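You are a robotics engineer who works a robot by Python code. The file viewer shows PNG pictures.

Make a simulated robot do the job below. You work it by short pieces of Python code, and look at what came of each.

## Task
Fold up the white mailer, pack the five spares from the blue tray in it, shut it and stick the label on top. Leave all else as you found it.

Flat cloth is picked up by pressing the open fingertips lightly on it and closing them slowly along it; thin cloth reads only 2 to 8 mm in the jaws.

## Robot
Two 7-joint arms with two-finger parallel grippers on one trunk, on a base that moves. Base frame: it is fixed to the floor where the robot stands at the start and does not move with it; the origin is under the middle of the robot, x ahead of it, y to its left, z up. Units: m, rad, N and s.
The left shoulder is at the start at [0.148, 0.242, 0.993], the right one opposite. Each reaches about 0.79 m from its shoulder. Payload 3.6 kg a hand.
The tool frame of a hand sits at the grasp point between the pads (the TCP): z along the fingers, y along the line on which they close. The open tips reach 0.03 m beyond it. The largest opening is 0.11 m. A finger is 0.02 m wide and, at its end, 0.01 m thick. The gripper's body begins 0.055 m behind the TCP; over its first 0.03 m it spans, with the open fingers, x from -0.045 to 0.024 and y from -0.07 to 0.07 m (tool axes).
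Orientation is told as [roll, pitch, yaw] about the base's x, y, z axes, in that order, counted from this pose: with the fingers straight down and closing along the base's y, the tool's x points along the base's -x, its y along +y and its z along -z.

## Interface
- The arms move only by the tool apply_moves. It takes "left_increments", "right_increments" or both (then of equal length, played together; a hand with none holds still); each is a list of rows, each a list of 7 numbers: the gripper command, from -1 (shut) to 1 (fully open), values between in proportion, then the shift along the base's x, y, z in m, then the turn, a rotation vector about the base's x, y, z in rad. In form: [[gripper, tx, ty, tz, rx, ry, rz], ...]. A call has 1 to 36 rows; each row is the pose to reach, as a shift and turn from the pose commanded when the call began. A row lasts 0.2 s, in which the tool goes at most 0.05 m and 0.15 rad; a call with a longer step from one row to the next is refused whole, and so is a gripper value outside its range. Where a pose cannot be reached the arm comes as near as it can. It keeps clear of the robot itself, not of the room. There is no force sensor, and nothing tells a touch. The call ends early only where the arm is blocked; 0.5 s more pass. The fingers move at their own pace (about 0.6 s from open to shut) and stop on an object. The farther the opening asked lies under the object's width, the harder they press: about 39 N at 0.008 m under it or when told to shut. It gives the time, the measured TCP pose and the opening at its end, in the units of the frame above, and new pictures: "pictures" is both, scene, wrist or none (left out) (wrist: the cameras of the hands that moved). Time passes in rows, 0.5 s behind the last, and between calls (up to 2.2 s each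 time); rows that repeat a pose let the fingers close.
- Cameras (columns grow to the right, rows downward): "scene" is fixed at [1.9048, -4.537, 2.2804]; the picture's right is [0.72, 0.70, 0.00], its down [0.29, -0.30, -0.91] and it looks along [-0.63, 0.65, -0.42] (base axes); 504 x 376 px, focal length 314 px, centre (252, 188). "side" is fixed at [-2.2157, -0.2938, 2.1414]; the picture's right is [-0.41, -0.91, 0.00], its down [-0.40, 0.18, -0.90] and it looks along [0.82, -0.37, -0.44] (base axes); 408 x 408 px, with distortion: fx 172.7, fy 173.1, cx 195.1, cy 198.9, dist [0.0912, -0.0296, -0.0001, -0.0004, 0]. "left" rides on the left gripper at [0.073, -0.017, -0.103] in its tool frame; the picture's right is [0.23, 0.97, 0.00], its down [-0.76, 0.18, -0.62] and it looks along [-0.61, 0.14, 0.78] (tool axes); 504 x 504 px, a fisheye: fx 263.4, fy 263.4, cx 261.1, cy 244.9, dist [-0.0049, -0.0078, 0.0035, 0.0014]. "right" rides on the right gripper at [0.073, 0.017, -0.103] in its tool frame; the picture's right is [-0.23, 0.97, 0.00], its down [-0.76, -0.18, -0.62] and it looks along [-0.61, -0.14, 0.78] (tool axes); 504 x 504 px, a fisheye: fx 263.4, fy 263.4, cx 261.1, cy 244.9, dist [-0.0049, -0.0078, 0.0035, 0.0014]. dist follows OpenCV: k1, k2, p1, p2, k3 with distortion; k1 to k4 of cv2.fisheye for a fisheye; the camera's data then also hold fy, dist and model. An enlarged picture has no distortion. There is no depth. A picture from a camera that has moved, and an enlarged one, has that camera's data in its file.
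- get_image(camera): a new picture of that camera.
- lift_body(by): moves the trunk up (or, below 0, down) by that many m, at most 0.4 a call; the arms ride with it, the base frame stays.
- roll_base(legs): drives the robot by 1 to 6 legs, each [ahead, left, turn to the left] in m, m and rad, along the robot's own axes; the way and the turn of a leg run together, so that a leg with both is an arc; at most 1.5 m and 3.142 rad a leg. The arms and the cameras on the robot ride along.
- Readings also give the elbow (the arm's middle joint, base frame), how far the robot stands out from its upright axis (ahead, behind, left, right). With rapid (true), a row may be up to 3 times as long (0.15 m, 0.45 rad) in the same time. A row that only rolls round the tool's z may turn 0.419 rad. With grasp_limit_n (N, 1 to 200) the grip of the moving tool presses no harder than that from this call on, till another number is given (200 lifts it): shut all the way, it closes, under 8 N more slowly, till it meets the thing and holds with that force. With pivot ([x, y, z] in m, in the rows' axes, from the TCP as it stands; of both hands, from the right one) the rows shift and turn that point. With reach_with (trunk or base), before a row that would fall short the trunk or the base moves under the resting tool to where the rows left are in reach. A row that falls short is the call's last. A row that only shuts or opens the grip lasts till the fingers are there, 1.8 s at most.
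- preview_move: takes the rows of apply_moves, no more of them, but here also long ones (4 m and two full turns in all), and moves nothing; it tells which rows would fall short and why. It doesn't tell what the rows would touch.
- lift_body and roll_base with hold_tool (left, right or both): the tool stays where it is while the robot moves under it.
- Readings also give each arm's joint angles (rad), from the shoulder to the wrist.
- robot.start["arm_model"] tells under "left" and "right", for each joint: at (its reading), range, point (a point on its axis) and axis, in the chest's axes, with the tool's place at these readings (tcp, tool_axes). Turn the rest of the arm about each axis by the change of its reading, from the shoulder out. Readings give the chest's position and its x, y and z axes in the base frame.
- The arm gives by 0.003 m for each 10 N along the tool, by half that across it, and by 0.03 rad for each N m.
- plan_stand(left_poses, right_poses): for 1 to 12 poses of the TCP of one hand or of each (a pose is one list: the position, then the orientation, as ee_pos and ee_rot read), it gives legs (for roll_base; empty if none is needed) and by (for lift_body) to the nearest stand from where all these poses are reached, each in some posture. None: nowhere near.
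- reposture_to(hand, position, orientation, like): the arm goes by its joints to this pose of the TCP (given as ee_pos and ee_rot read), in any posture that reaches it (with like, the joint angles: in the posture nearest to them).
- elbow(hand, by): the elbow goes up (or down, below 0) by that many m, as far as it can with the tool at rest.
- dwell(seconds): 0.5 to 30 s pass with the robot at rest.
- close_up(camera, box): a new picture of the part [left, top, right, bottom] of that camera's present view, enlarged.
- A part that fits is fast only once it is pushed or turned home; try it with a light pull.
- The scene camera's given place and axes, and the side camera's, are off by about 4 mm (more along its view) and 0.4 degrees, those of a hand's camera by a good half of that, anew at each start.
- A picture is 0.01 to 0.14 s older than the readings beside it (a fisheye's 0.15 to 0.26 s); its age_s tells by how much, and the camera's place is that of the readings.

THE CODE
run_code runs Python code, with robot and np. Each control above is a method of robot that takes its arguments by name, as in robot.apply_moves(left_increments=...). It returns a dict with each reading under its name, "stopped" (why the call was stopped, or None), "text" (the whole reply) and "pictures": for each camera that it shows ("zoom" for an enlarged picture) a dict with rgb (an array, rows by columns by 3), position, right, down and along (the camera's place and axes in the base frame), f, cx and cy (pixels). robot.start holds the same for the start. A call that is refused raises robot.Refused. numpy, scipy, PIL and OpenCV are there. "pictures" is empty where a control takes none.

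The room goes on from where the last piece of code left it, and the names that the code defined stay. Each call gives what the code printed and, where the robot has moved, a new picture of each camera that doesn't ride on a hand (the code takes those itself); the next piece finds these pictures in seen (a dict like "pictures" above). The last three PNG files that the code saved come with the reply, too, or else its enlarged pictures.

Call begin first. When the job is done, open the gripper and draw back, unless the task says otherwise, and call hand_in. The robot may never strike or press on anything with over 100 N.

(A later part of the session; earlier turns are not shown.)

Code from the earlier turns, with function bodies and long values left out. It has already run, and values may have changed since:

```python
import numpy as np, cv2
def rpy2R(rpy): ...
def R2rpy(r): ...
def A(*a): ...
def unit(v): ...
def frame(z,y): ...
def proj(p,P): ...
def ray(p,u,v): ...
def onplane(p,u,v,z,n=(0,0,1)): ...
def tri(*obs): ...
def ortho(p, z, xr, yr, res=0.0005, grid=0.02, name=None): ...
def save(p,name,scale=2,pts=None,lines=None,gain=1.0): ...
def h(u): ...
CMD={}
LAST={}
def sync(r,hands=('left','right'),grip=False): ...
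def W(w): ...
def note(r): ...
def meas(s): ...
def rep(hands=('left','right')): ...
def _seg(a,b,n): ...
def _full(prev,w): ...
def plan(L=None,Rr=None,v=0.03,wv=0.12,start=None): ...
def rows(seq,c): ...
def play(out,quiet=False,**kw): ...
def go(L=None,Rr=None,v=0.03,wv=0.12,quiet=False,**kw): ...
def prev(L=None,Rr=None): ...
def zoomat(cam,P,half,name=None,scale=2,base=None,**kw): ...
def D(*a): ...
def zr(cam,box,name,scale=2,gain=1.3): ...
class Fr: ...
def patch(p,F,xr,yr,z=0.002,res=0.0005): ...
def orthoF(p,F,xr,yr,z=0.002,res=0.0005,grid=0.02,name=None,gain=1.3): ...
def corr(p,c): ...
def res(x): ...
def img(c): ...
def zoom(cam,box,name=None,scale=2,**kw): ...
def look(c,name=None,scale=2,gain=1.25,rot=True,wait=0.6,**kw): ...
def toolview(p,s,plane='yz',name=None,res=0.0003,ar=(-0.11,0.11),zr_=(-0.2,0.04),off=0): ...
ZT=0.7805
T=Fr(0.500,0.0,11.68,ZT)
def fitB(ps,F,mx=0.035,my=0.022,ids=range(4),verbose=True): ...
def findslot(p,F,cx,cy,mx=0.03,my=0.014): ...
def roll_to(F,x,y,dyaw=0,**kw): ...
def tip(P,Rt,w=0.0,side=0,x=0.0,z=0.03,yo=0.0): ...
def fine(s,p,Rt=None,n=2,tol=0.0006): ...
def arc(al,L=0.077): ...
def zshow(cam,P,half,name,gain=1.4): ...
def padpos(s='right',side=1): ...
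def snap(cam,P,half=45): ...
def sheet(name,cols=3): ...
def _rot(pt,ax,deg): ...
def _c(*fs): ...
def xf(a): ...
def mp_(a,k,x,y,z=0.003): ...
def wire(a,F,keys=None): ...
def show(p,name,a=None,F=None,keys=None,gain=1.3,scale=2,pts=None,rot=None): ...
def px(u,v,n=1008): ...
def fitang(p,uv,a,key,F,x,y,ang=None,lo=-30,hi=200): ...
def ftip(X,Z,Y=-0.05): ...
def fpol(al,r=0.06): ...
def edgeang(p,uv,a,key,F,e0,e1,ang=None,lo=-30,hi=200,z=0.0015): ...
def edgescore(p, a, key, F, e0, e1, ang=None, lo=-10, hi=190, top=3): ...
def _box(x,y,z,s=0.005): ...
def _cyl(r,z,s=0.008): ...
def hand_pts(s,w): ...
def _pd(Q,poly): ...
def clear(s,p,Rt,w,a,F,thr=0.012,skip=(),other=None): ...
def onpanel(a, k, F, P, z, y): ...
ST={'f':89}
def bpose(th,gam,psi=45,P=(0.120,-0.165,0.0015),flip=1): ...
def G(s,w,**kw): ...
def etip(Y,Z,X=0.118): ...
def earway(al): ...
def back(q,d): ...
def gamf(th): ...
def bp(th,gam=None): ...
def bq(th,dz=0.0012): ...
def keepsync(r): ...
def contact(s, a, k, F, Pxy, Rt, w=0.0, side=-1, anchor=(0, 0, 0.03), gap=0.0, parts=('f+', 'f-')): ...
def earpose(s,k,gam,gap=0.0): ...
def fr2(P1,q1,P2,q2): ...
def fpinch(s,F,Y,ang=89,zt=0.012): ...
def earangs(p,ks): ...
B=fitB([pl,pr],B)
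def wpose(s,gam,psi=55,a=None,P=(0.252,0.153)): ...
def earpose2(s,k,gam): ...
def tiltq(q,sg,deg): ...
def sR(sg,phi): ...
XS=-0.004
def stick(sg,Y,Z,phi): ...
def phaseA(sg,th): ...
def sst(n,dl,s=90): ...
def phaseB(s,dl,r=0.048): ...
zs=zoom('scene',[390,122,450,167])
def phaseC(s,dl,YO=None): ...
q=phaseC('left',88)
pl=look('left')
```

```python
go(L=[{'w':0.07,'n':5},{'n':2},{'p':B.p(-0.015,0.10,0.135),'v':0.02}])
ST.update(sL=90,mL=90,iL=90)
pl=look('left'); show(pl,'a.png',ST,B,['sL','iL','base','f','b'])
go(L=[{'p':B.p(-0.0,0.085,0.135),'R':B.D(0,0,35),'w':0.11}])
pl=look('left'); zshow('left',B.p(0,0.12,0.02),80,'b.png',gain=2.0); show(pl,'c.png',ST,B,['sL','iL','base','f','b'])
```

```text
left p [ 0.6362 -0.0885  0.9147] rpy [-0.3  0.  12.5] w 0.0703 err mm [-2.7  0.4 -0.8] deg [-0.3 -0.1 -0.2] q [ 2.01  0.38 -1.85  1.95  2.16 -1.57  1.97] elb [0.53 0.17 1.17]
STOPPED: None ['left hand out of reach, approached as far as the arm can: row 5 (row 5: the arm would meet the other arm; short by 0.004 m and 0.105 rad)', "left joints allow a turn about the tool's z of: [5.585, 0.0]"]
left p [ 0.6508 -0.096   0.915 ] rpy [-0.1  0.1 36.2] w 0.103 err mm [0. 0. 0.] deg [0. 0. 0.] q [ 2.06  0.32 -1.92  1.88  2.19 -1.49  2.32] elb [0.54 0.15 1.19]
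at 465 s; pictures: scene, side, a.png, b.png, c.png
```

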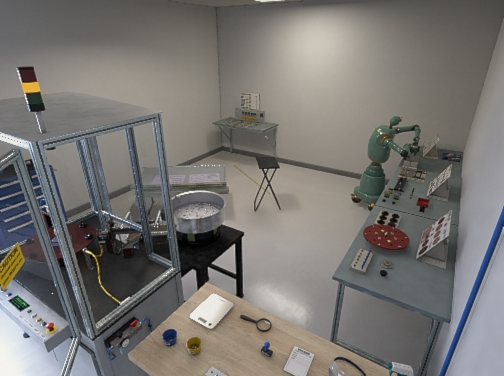

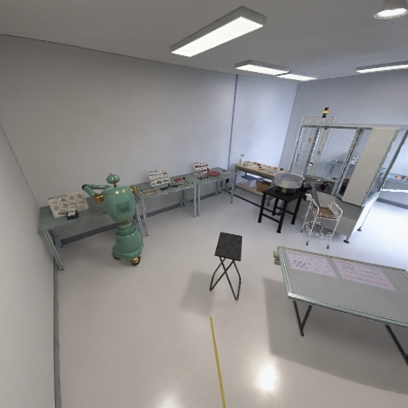

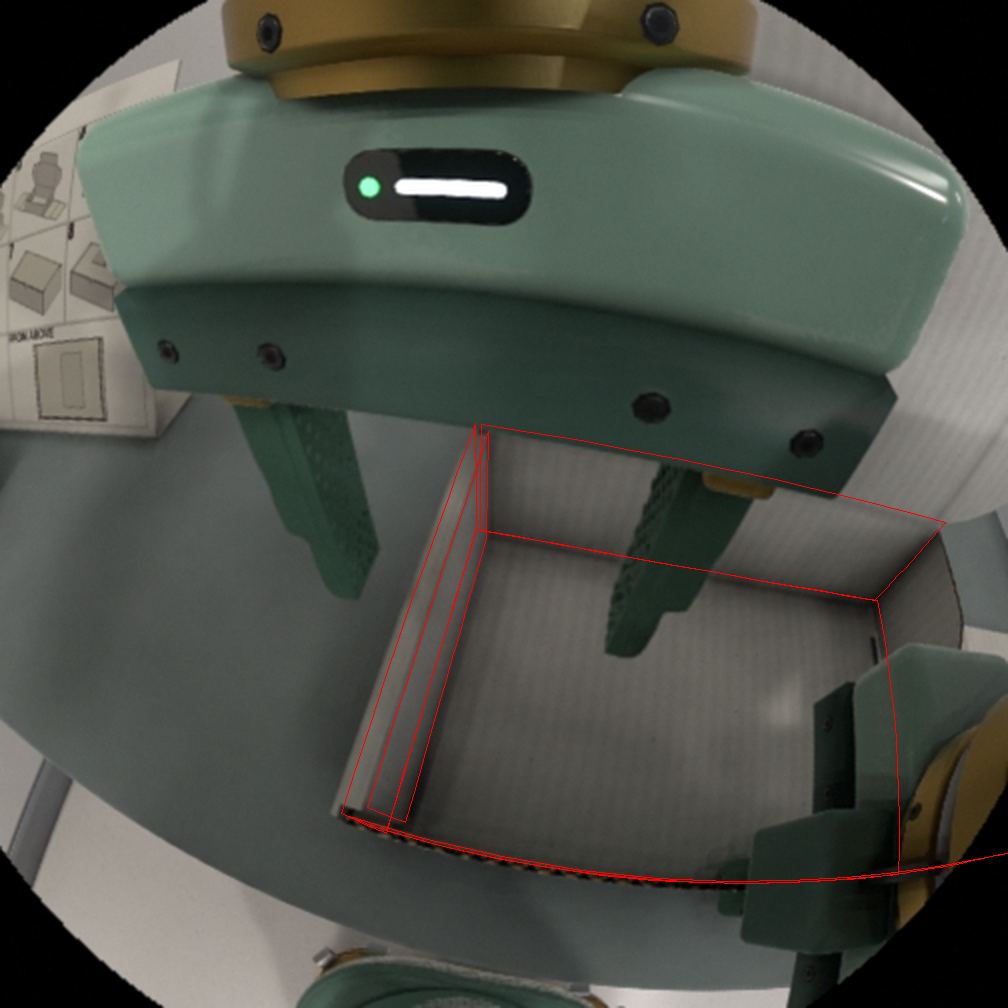

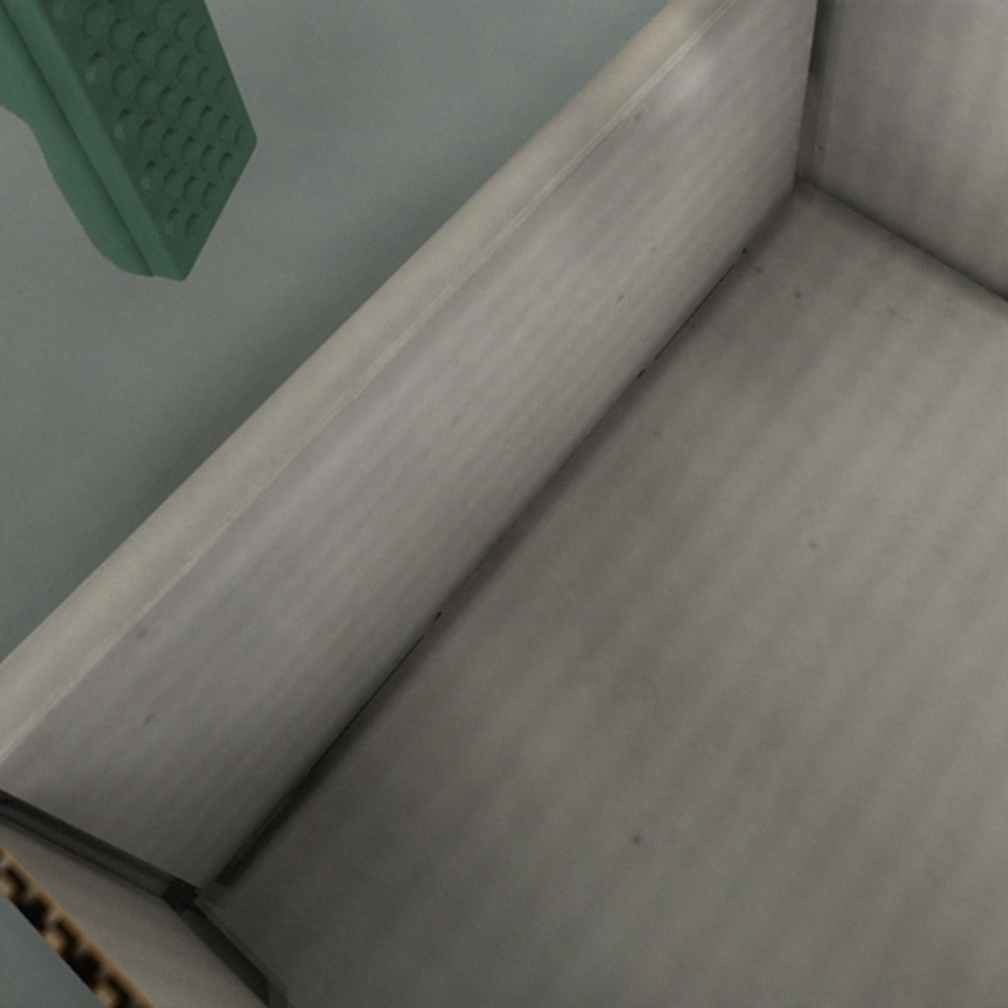

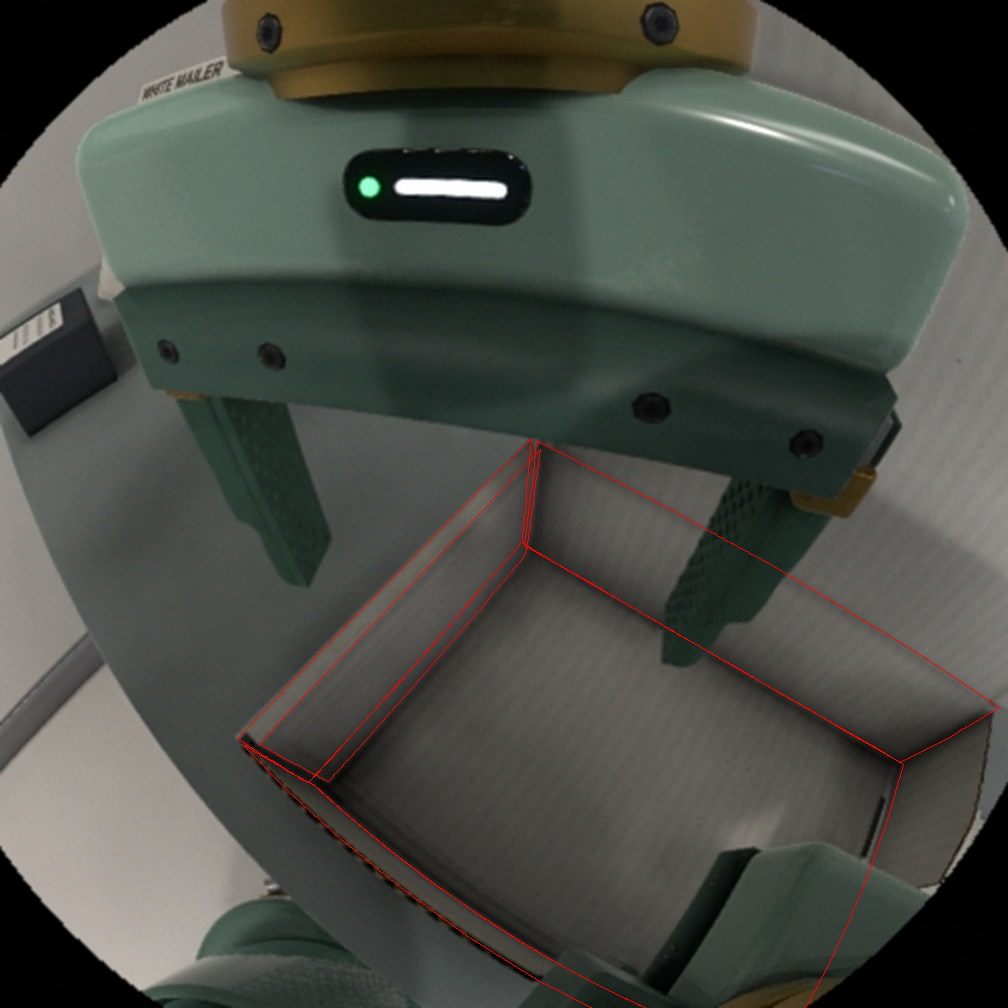

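```python
go(L={'p':B.p(-0.05,0.27,0.17),'R':B.D(0,0,-45)})
c=T.p(0.135,-0.11,0); BN=Fr(c[0],c[1],11.68,ZT)
q=fpinch('right',BN,-0.025,89); q['p']=q['p']+A(0,0,0.0015)
go(Rr=q,v=0.01); B=BN
go(Rr=[{'w':0.04,'n':3},{'d':[0,0,0.095]},{'p':B.p(-0.06,-0.20,0.17)}])
roll_to(B,-0.45,0.0)
go(L={'p':B.p(-0.083,0.025,0.135),'R':B.D(0,0,-90),'w':0.04},Rr={'p':B.p(-0.04,-0.17,0.17),'R':B.D(0,0,0),'w':0.11})
pl=look('left'); pr=img('right'); B=fitB([pl,pr],B,ids=(2,3)); show(pl,'a.png',ST,B); show(pr,'b.png',ST,B)
```

```text
left p [0.5665 0.0683 0.9505] rpy [ -0.1   0.  -32.4] w 0.07 err mm [-0.7 -0.9  0. ] deg [-0.   0.  -0.1] q [ 2.04  1.   -1.76  2.28  2.26 -1.81  1.04] elb [0.39 0.3  1.16]
right p [ 0.5769 -0.1239  0.8253] rpy [ -0.9  -0.3 101.7] w 0.0026 err mm [-0.7 -2.1  1.3] deg [0.3 0.2 0. ] q [ 1.44  0.14 -1.59  1.9   1.86 -1.98  0.86] elb [ 0.66 -0.4   1.01]
right p [ 0.6363 -0.2877  0.9517] rpy [ -0.9   0.2 101.7] w 0.0394 err mm [0.1 0.7 1.2] deg [-0.2  0.   0. ] q [ 1.7   0.72 -1.38  2.27  2.32 -2.12  0.73] elb [ 0.66 -0.58  1.1 ]
robot [-0.4439  0.0004] 0.0 T [-0.3089 -0.1096] None chest [0.2917, -0.1535, 1.1216]
left p [ 0.5667 -0.0732  0.914 ] rpy [  0.1   0.  -78.4] w 0.0401 err mm [-1.4 -0.5 -1.5] deg [ 0.  -0.1 -0.1] q [ 1.86  0.3  -1.69  2.12  2.12 -1.75  0.77] elb [0.54 0.21 1.14]
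right p [ 0.6493 -0.2551  0.9508] rpy [ 0.2  0.  11.5] w 0.1097 err mm [-0.4 -0.1  0.3] deg [ 0.2  0.  -0.2] q [ 1.93  0.82 -1.65  2.22  2.26 -1.86  1.99] elb [ 0.63 -0.55  1.15]
too few slots 0
at 479 s; pictures: scene, side, a.png, b.png
```

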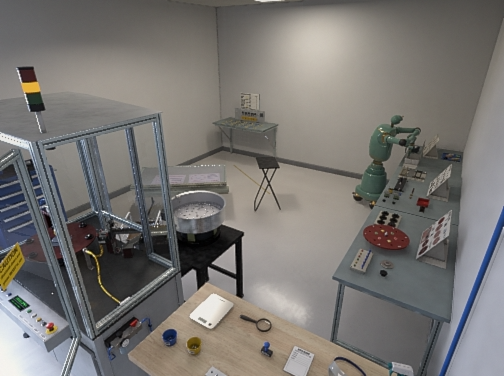

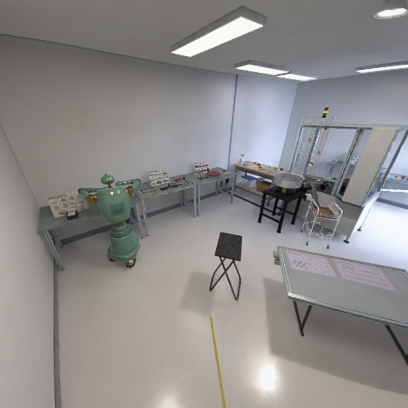

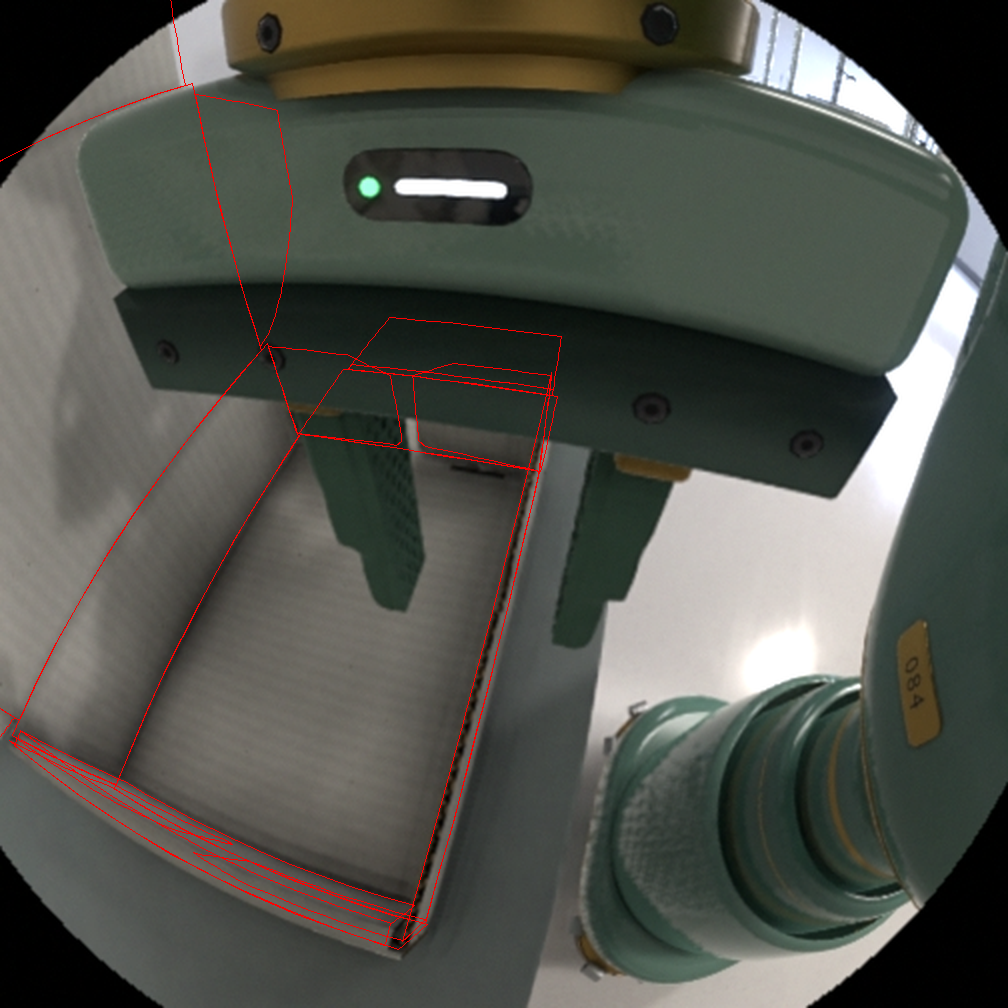

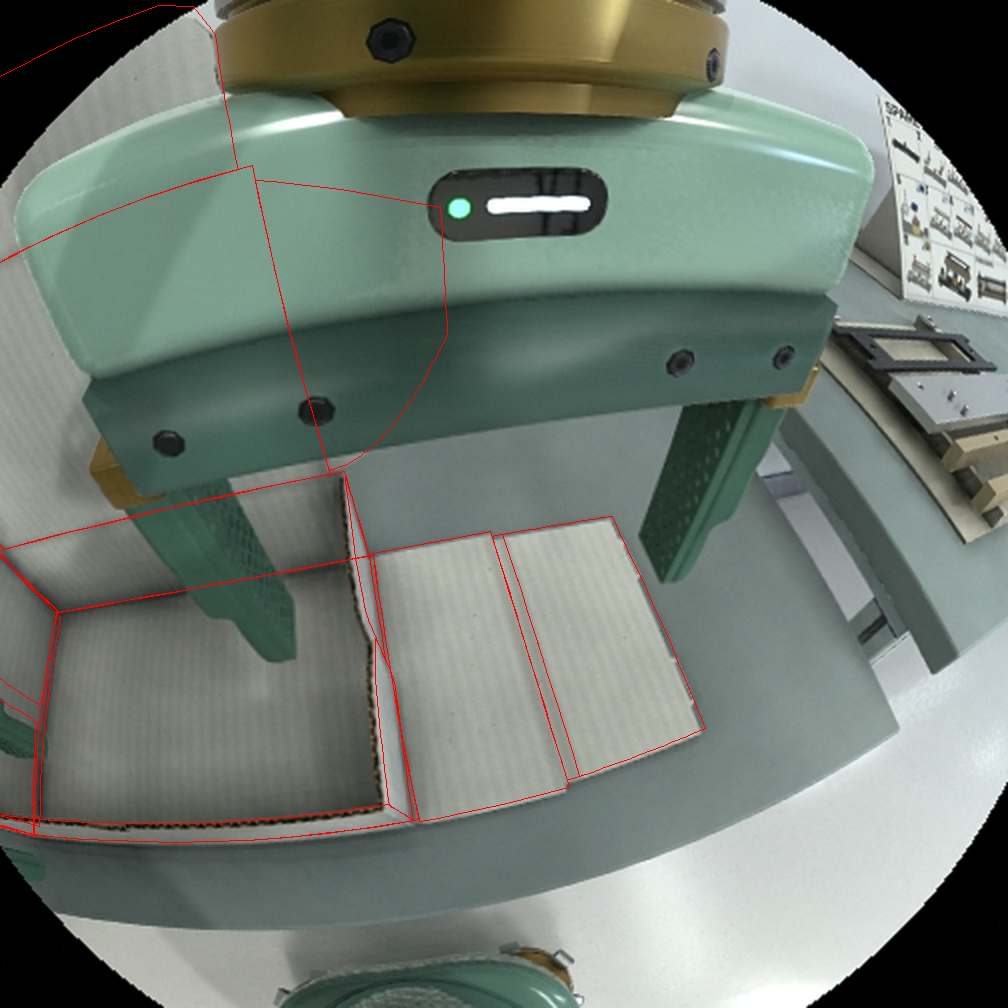

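```python
c=B.p(-0.001,0.002,0); B=Fr(c[0],c[1],B.yaw,ZT); ST.update(feR=89,beR=90)
hold=fpinch('left',B,0.025,89)
q=stick(-1,0.305,0.0175,40); print(clear('right',q['p'],q['R'],0,ST,B))
go(L=[hold,{'g':-1,'n':4},{'n':2}],v=0.02)
go(L=[tiltq(hold,-1,6)],v=0.004)
go(Rr=[{'g':-1,'p':B.p(-0.02,-0.25,0.16)},dict(q,p=q['p']+A(0,0,0.09)),q],v=0.025)
pr=look('right'); show(pr,'a.png',ST,B,['iR','sR'])
```

```text
['body-bench2 16', 'f+-table 11', 'f--table 4']
left p [ 0.5653 -0.0715  0.8217] rpy [  0.9  -0.1 -78.4] w 0.0025 err mm [-0.8 -0.4 -0.8] deg [-0.1  0.1 -0.1] q [ 1.63  0.3  -1.78  2.08  1.82 -1.71  0.76] elb [0.54 0.21 1.06]
left p [ 0.5647 -0.0669  0.8331] rpy [  1.   -5.9 -78.4] w 0.0025 err mm [-0.4 -0.6  0.1] deg [ 0.1  0.  -0.1] q [ 1.61  0.39 -1.73  2.15  1.76 -1.65  0.71] elb [0.53 0.24 1.06]
right p [ 0.7164 -0.404   0.8133] rpy [39.8  0.2 11.5] w 0.0001 err mm [-0.1  0.9 -0.9] deg [-0.3  0.2 -0.2] q [ 1.32  1.33 -1.52  1.73  2.48 -1.18  0.4 ] elb [ 0.51 -0.66  1.07]
at 488 s; pictures: scene, side, a.png
```

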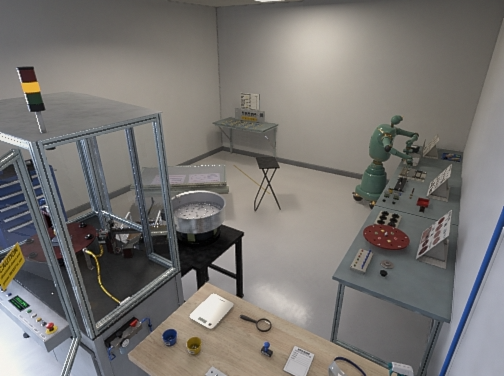

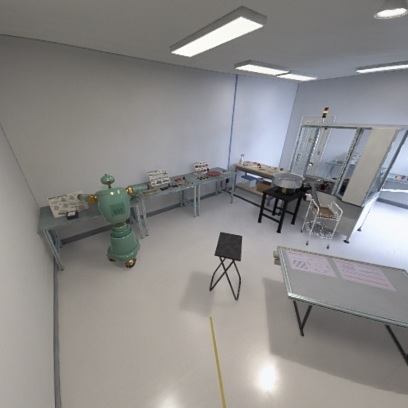

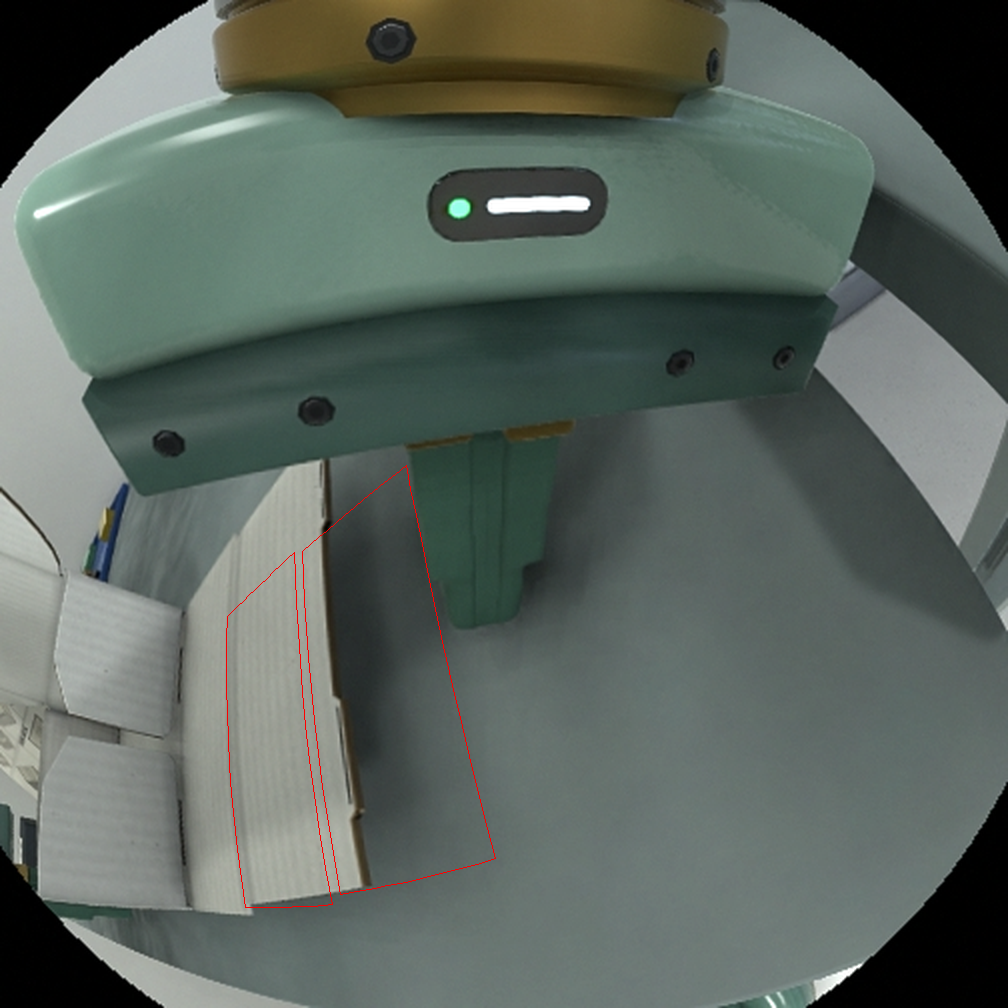

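```python
go(Rr=[stick(-1,0.268,0.0175,40)],v=0.01,quiet=True)
hold2=dict(hold,p=hold['p']+A(0,0,-0.001))
go(Rr=[phaseA(-1,17),phaseA(-1,20)],L=[hold2,{}],v=0.005,quiet=True)
go(Rr=[phaseA(-1,t) for t in range(25,91,5)],v=0.012)
pr=look('right'); show(pr,'a.png',dict(ST,sR=82,mR=8,iR=8),B,['sR','iR','base','f'])
go(Rr=[phaseB('right',d) for d in range(10,86,5)],v=0.01)
pr=look('right'); show(pr,'b.png',sst('R',85),B,['sR','iR','base','f']); rep()
```

```text
right p [ 0.6809 -0.2344  0.9303] rpy [40.  -0.2 11.5] w 0.0001 err mm [ 0.1 -1.9  1.1] deg [ 0.  -0.2 -0.2] q [ 1.6   1.1  -1.49  2.11  2.19 -1.13  1.18] elb [ 0.58 -0.62  1.09]
right p [ 0.6648 -0.1535  0.9036] rpy [ 0.1 -0.2 11.7] w 0.0001 err mm [0.2 0.6 2.4] deg [ 0.1 -0.2  0. ] q [ 1.95  0.46 -1.83  1.96  2.11 -1.6   1.95] elb [ 0.67 -0.44  1.16]
left p [ 0.5657 -0.0708  0.8217] rpy [  1.1  -0.2 -77.9] w 0.0027 err mm [-0.4  0.3  0.2] deg [-0.2 -0.1  0.5] q [ 1.63  0.3  -1.79  2.08  1.81 -1.7   0.77] elb [0.54 0.21 1.06]
right p [ 0.6649 -0.1534  0.9036] rpy [-0.1 -0.1 11.7] w 0.0001 err mm [0.3 0.7 2.4] deg [-0.  -0.1  0. ] q [ 1.95  0.46 -1.84  1.96  2.11 -1.6   1.95] elb [ 0.67 -0.44  1.15]
at 499 s; pictures: scene, side, a.png, b.png
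```

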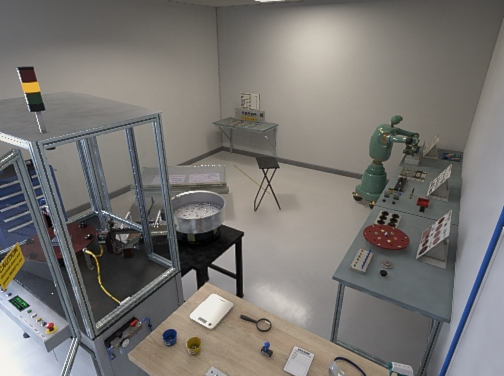

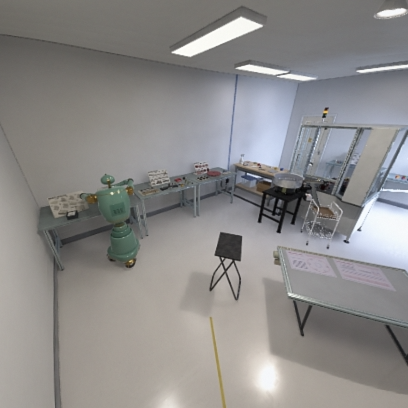

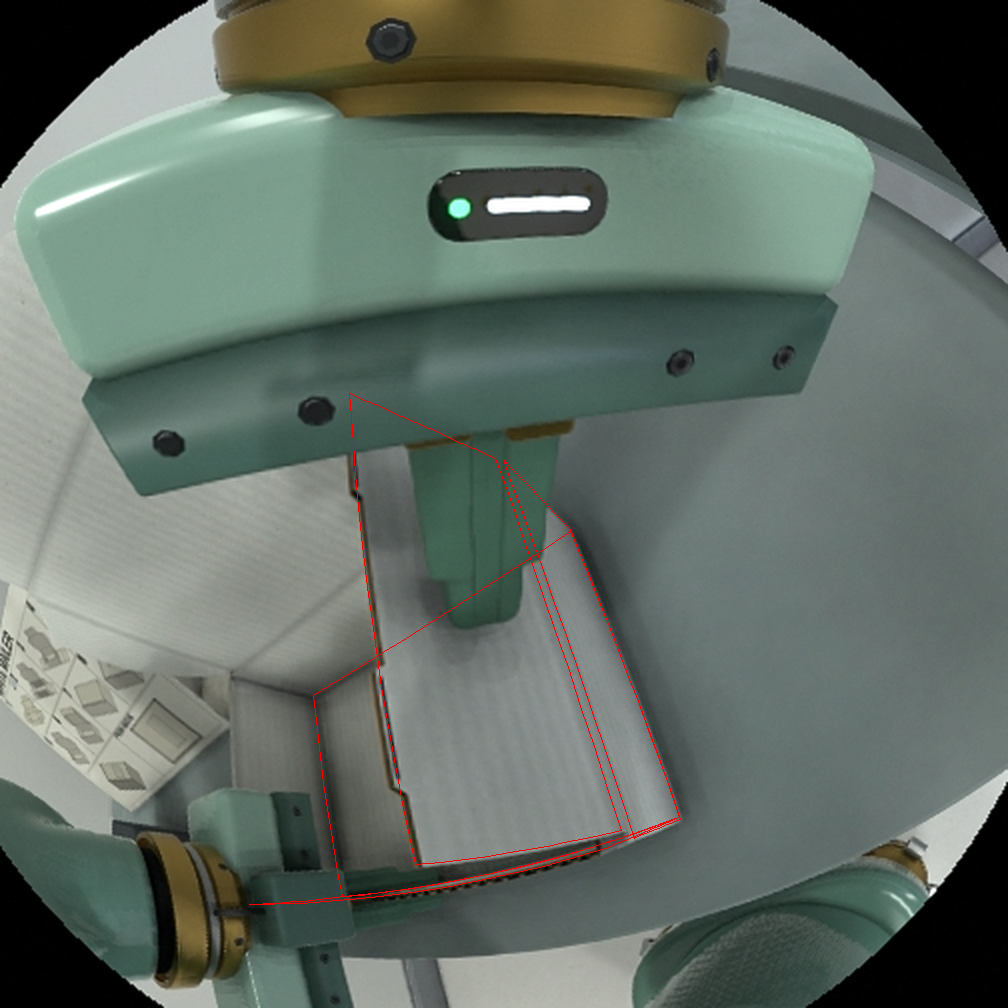

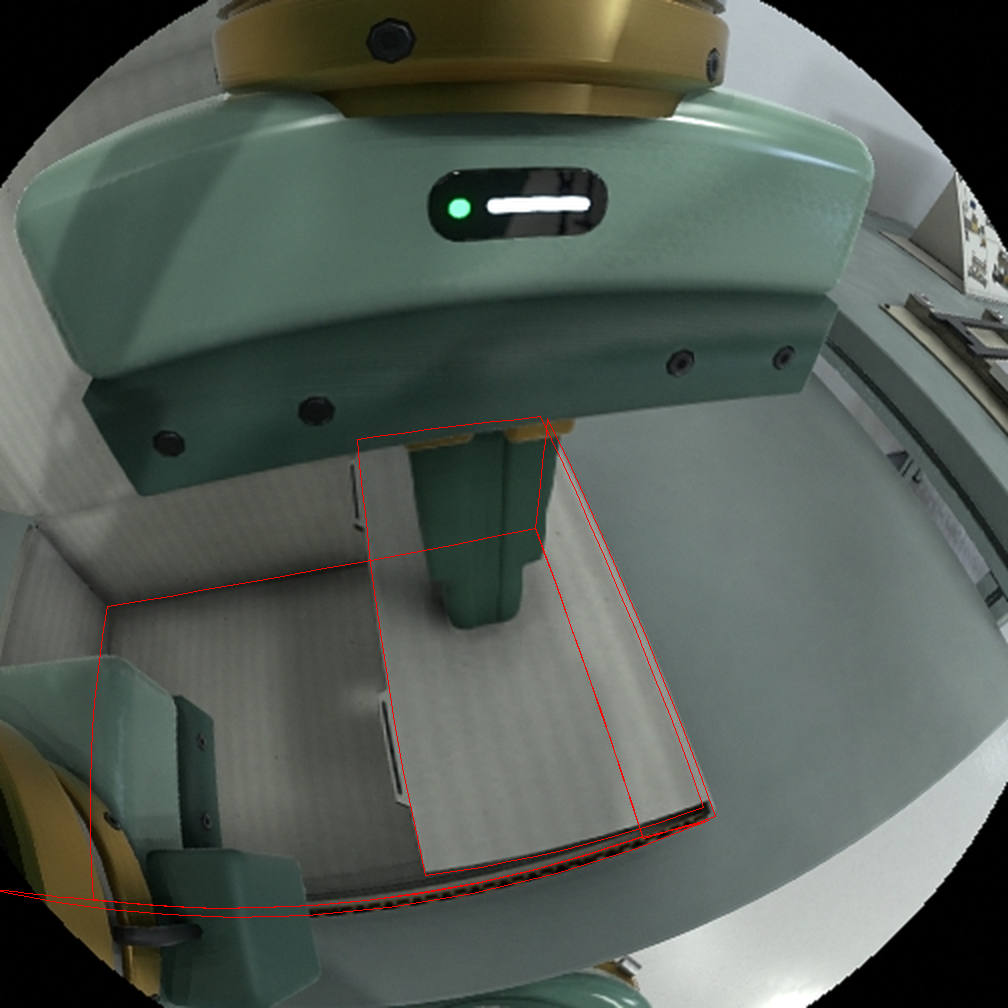

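```python
def phaseC(s,dl,YO=None):
    sg=1 if s=='left' else -1; n='L' if sg>0 else 'R'
    r=np.interp(dl,[90,120,150,165],[0.048,0.055,0.064,0.063])
    P=mp_(sst(n,dl),'i'+n,XS,sg*(0.212+r),0.0); Yp=abs(P[1])
    YO=YO or np.interp(dl,[90,105,125],[0.139,0.136,0.1305])
    return {'p':B.p(XS,sg*(Yp+YO)/2,P[2]+0.03),'R':B.D(0,0,0),'w':max(YO-Yp,0)}
q=phaseC('right',88); q['p']=q['p']+A(0,0,0.001)
go(Rr=[dict(q,n=10),{'n':1}])
go(Rr=[dict(phaseC('right',d),n=1) for d in range(90,151,3)],v=0.01)
pr=look('right'); show(pr,'a.png',sst('R',150),B,['iR','sR'])
assert abs(meas('right')[0][2]-CMD['right']['p'][2])<0.007
go(Rr=[dict(phaseC('right',d),n=1) for d in range(153,178,3)]+[{'p':B.p(XS,-0.124,0.047),'w':0.002,'n':4},{'n':5}],v=0.01)
pr=look('right'); show(pr,'b.png'); print(LAST['right_width'])
go(Rr=[{'w':0.024,'n':4},{'n':2}])
pr=look('right'); show(pr,'c.png'); print(LAST['right_width'])
```

```text
right p [ 0.6709 -0.1851  0.899 ] rpy [ 0.5 -0.2 11.8] w 0.0641 err mm [ 0.1 -1.   0.3] deg [ 0.5 -0.1  0.1] q [ 1.94  0.56 -1.84  2.02  2.08 -1.59  1.91] elb [ 0.66 -0.47  1.15]
right p [ 0.671  -0.1873  0.8373] rpy [ 0.1 -0.3 11.7] w 0.0426 err mm [-0.2 -1.1  0.7] deg [ 0.2 -0.3  0. ] q [ 1.81  0.54 -1.89  1.98  1.9  -1.52  1.89] elb [ 0.66 -0.46  1.11]
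right p [ 0.6728 -0.1972  0.8329] rpy [ 1.7 -0.2 11.7] w 0.0184 err mm [-1.5  3.7  5.4] deg [1.7 0.2 0. ] q [ 1.78  0.6  -1.88  1.99  1.87 -1.49  1.85] elb [ 0.66 -0.48  1.11]
0.0182
right p [ 0.6733 -0.1994  0.8271] rpy [ 0.2  0.2 11.6] w 0.0246 err mm [-1.   1.5 -0.4] deg [ 0.2  0.3 -0.1] q [ 1.78  0.58 -1.9   1.98  1.87 -1.5   1.86] elb [ 0.66 -0.47  1.11]
0.0246
at 513 s; pictures: scene, side, a.png, b.png, c.png
```

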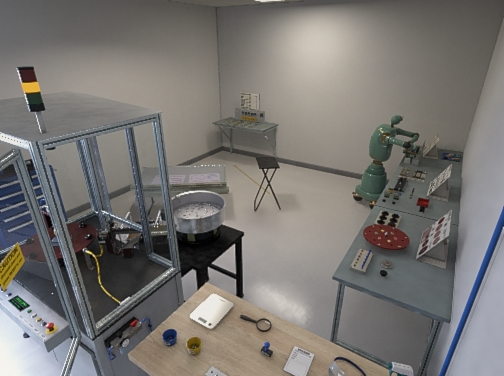

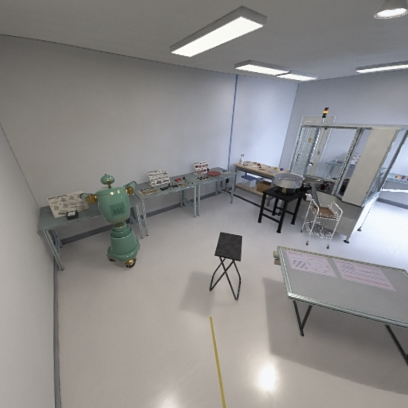

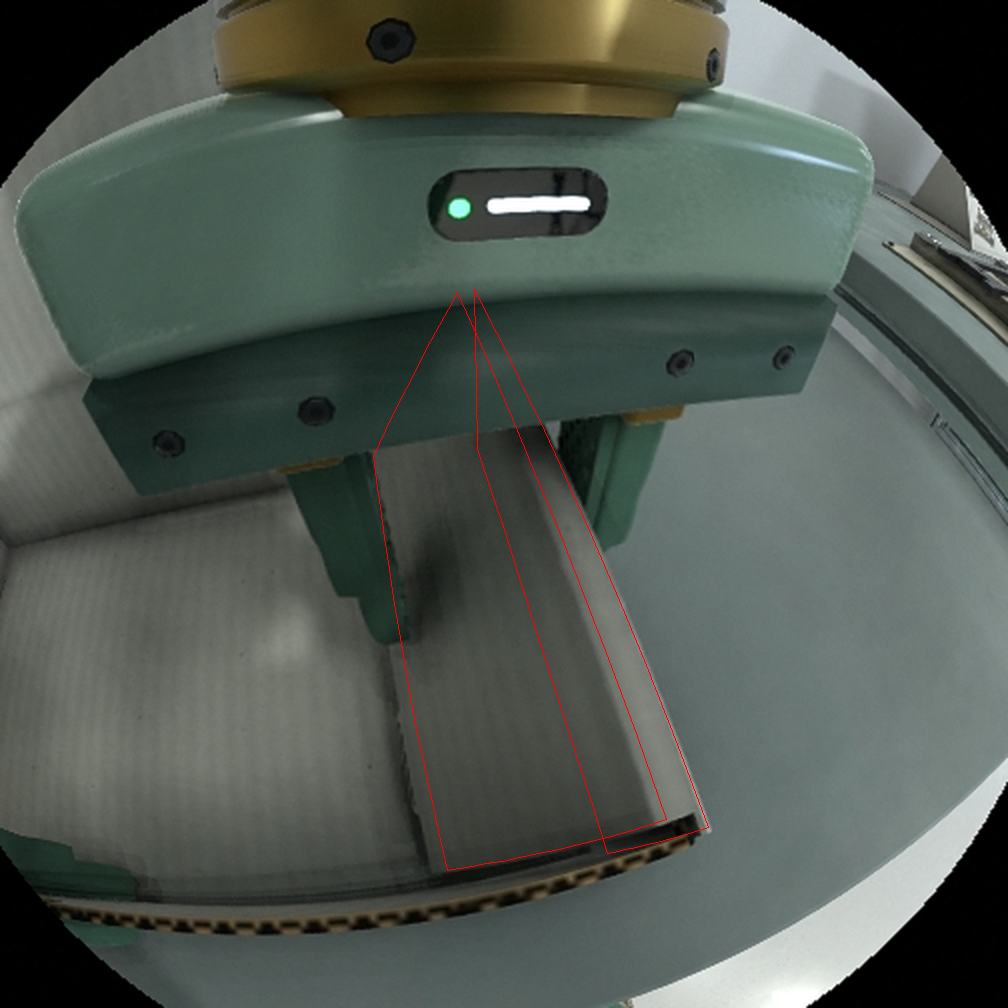

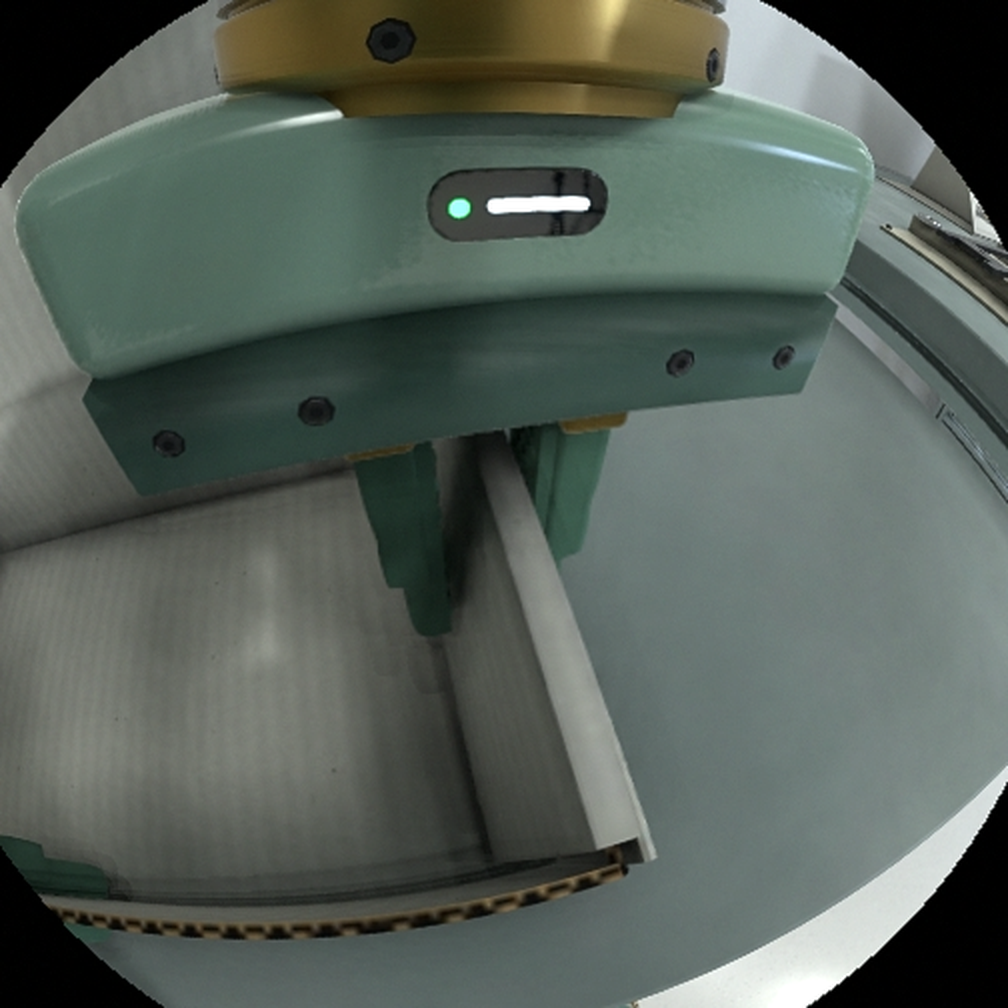

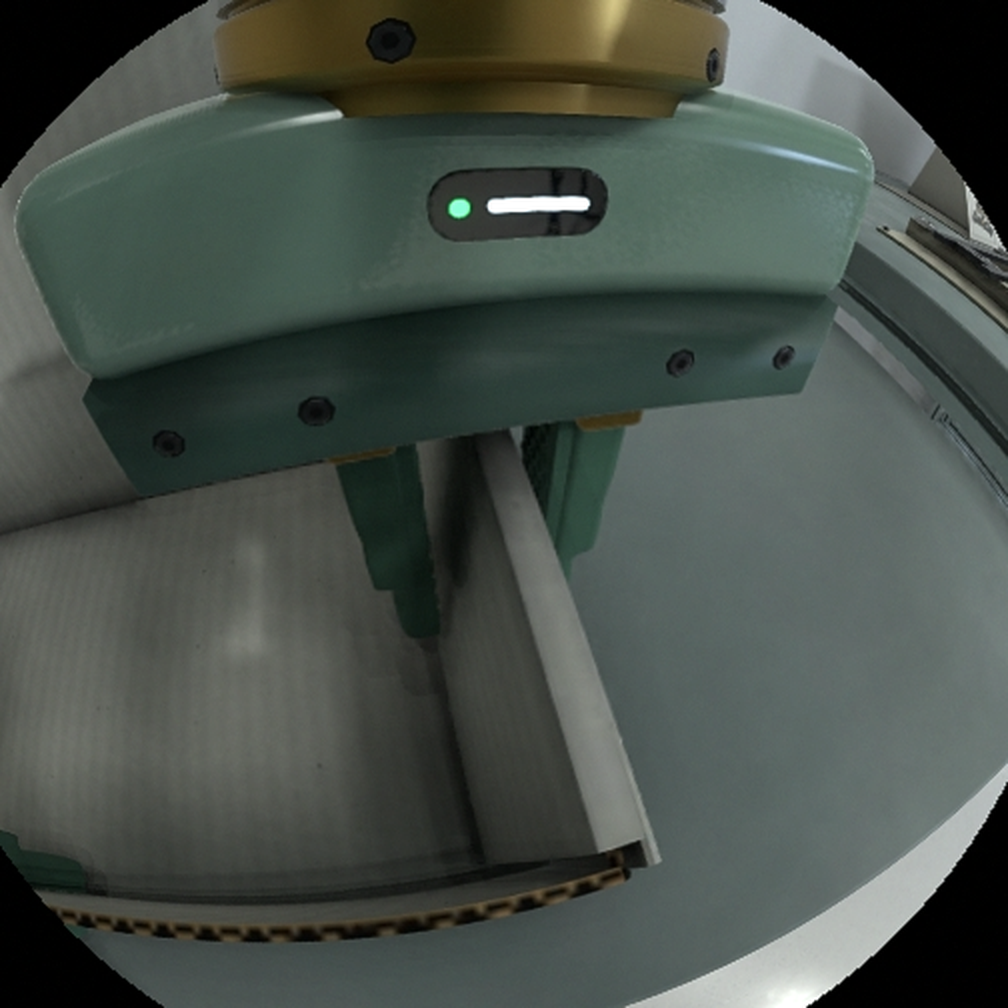

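```python
go(Rr=[{'p':B.p(XS,-0.122,0.0475),'w':0.019,'n':3},{'p':B.p(XS,-0.123,0.0495),'w':0.008,'n':3},{'p':B.p(XS,-0.124,0.0505),'g':-1,'n':2},{'n':4}])
pr=look('right'); show(pr,'b.png'); print(LAST['right_width']); rep()
```

```text
right p [ 0.6751 -0.2016  0.8312] rpy [-0.2 -0.4 11.6] w 0.0088 err mm [ 0.8 -0.7  0.2] deg [-0.1 -0.4 -0. ] q [ 1.8   0.58 -1.9   1.99  1.88 -1.51  1.87] elb [ 0.66 -0.48  1.11]
0.0088
left p [ 0.5658 -0.0715  0.8227] rpy [  1.2  -0.6 -78.3] w 0.0027 err mm [-0.3 -0.4  1.2] deg [-0.6 -0.3 -0. ] q [ 1.63  0.31 -1.78  2.08  1.81 -1.7   0.75] elb [0.54 0.21 1.06]
right p [ 0.6751 -0.2016  0.8312] rpy [-0.2 -0.4 11.6] w 0.0088 err mm [ 0.8 -0.7  0.2] deg [-0.1 -0.4 -0. ] q [ 1.8   0.58 -1.9   1.99  1.88 -1.51  1.87] elb [ 0.66 -0.48  1.11]
at 517 s; pictures: scene, side, b.png
```

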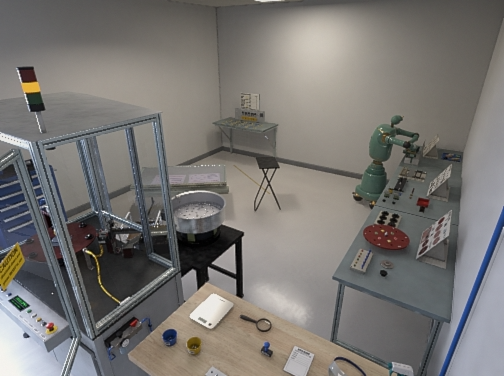

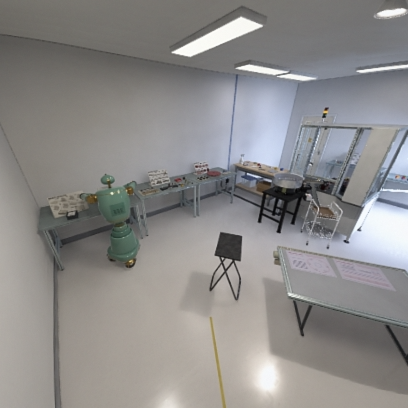

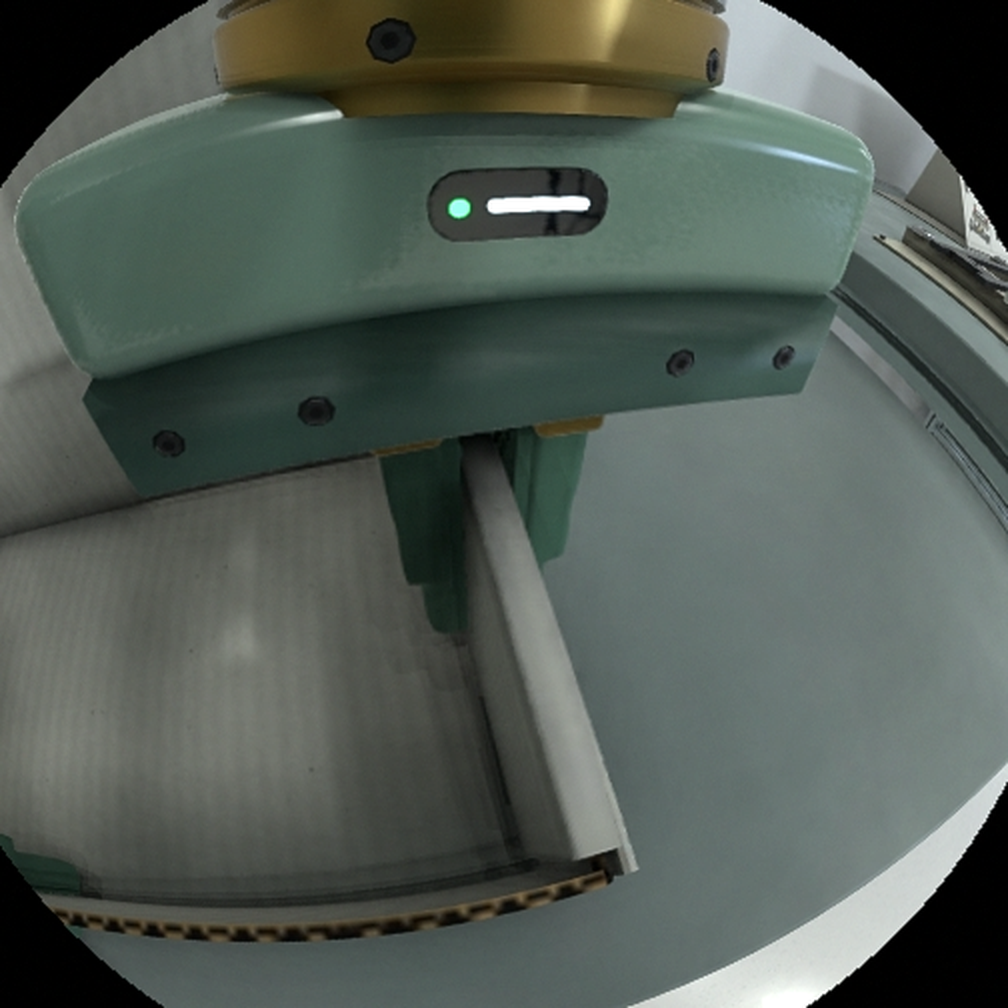

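```python
go(Rr=[{'w':0.024,'n':4},{'n':2}],quiet=True)
pr=look('right'); show(pr,'a.png')
go(Rr=[{'w':0.07,'n':4},{'p':B.p(-0.015,-0.11,0.135),'v':0.02}],quiet=True)
ST.update(sR=90,mR=90,iR=90)
go(L=[{'w':0.04,'n':3},{'d':[0,0,0.095]},{'p':B.p(-0.07,0.22,0.17)}],quiet=True)
go(Rr=[{'p':B.p(-0.01,-0.075,0.135),'R':B.D(0,0,-35),'w':0.11}])
pr=look('right'); zshow('right',B.p(0,-0.12,0.02),80,'b.png',gain=1.8); show(pr,'c.png',ST,B,['sR','iR','base','f','b'])
```

```text
right p [ 0.658  -0.1546  0.9156] rpy [ -0.3  -0.2 -23.3] w 0.1097 err mm [-0.5 -0.5  0.1] deg [-0.4 -0.1  0. ] q [ 2.09  0.42 -1.94  1.98  2.16 -1.48  2.52] elb [ 0.66 -0.43  1.19]
at 529 s; pictures: scene, side, a.png, b.png, c.png
```

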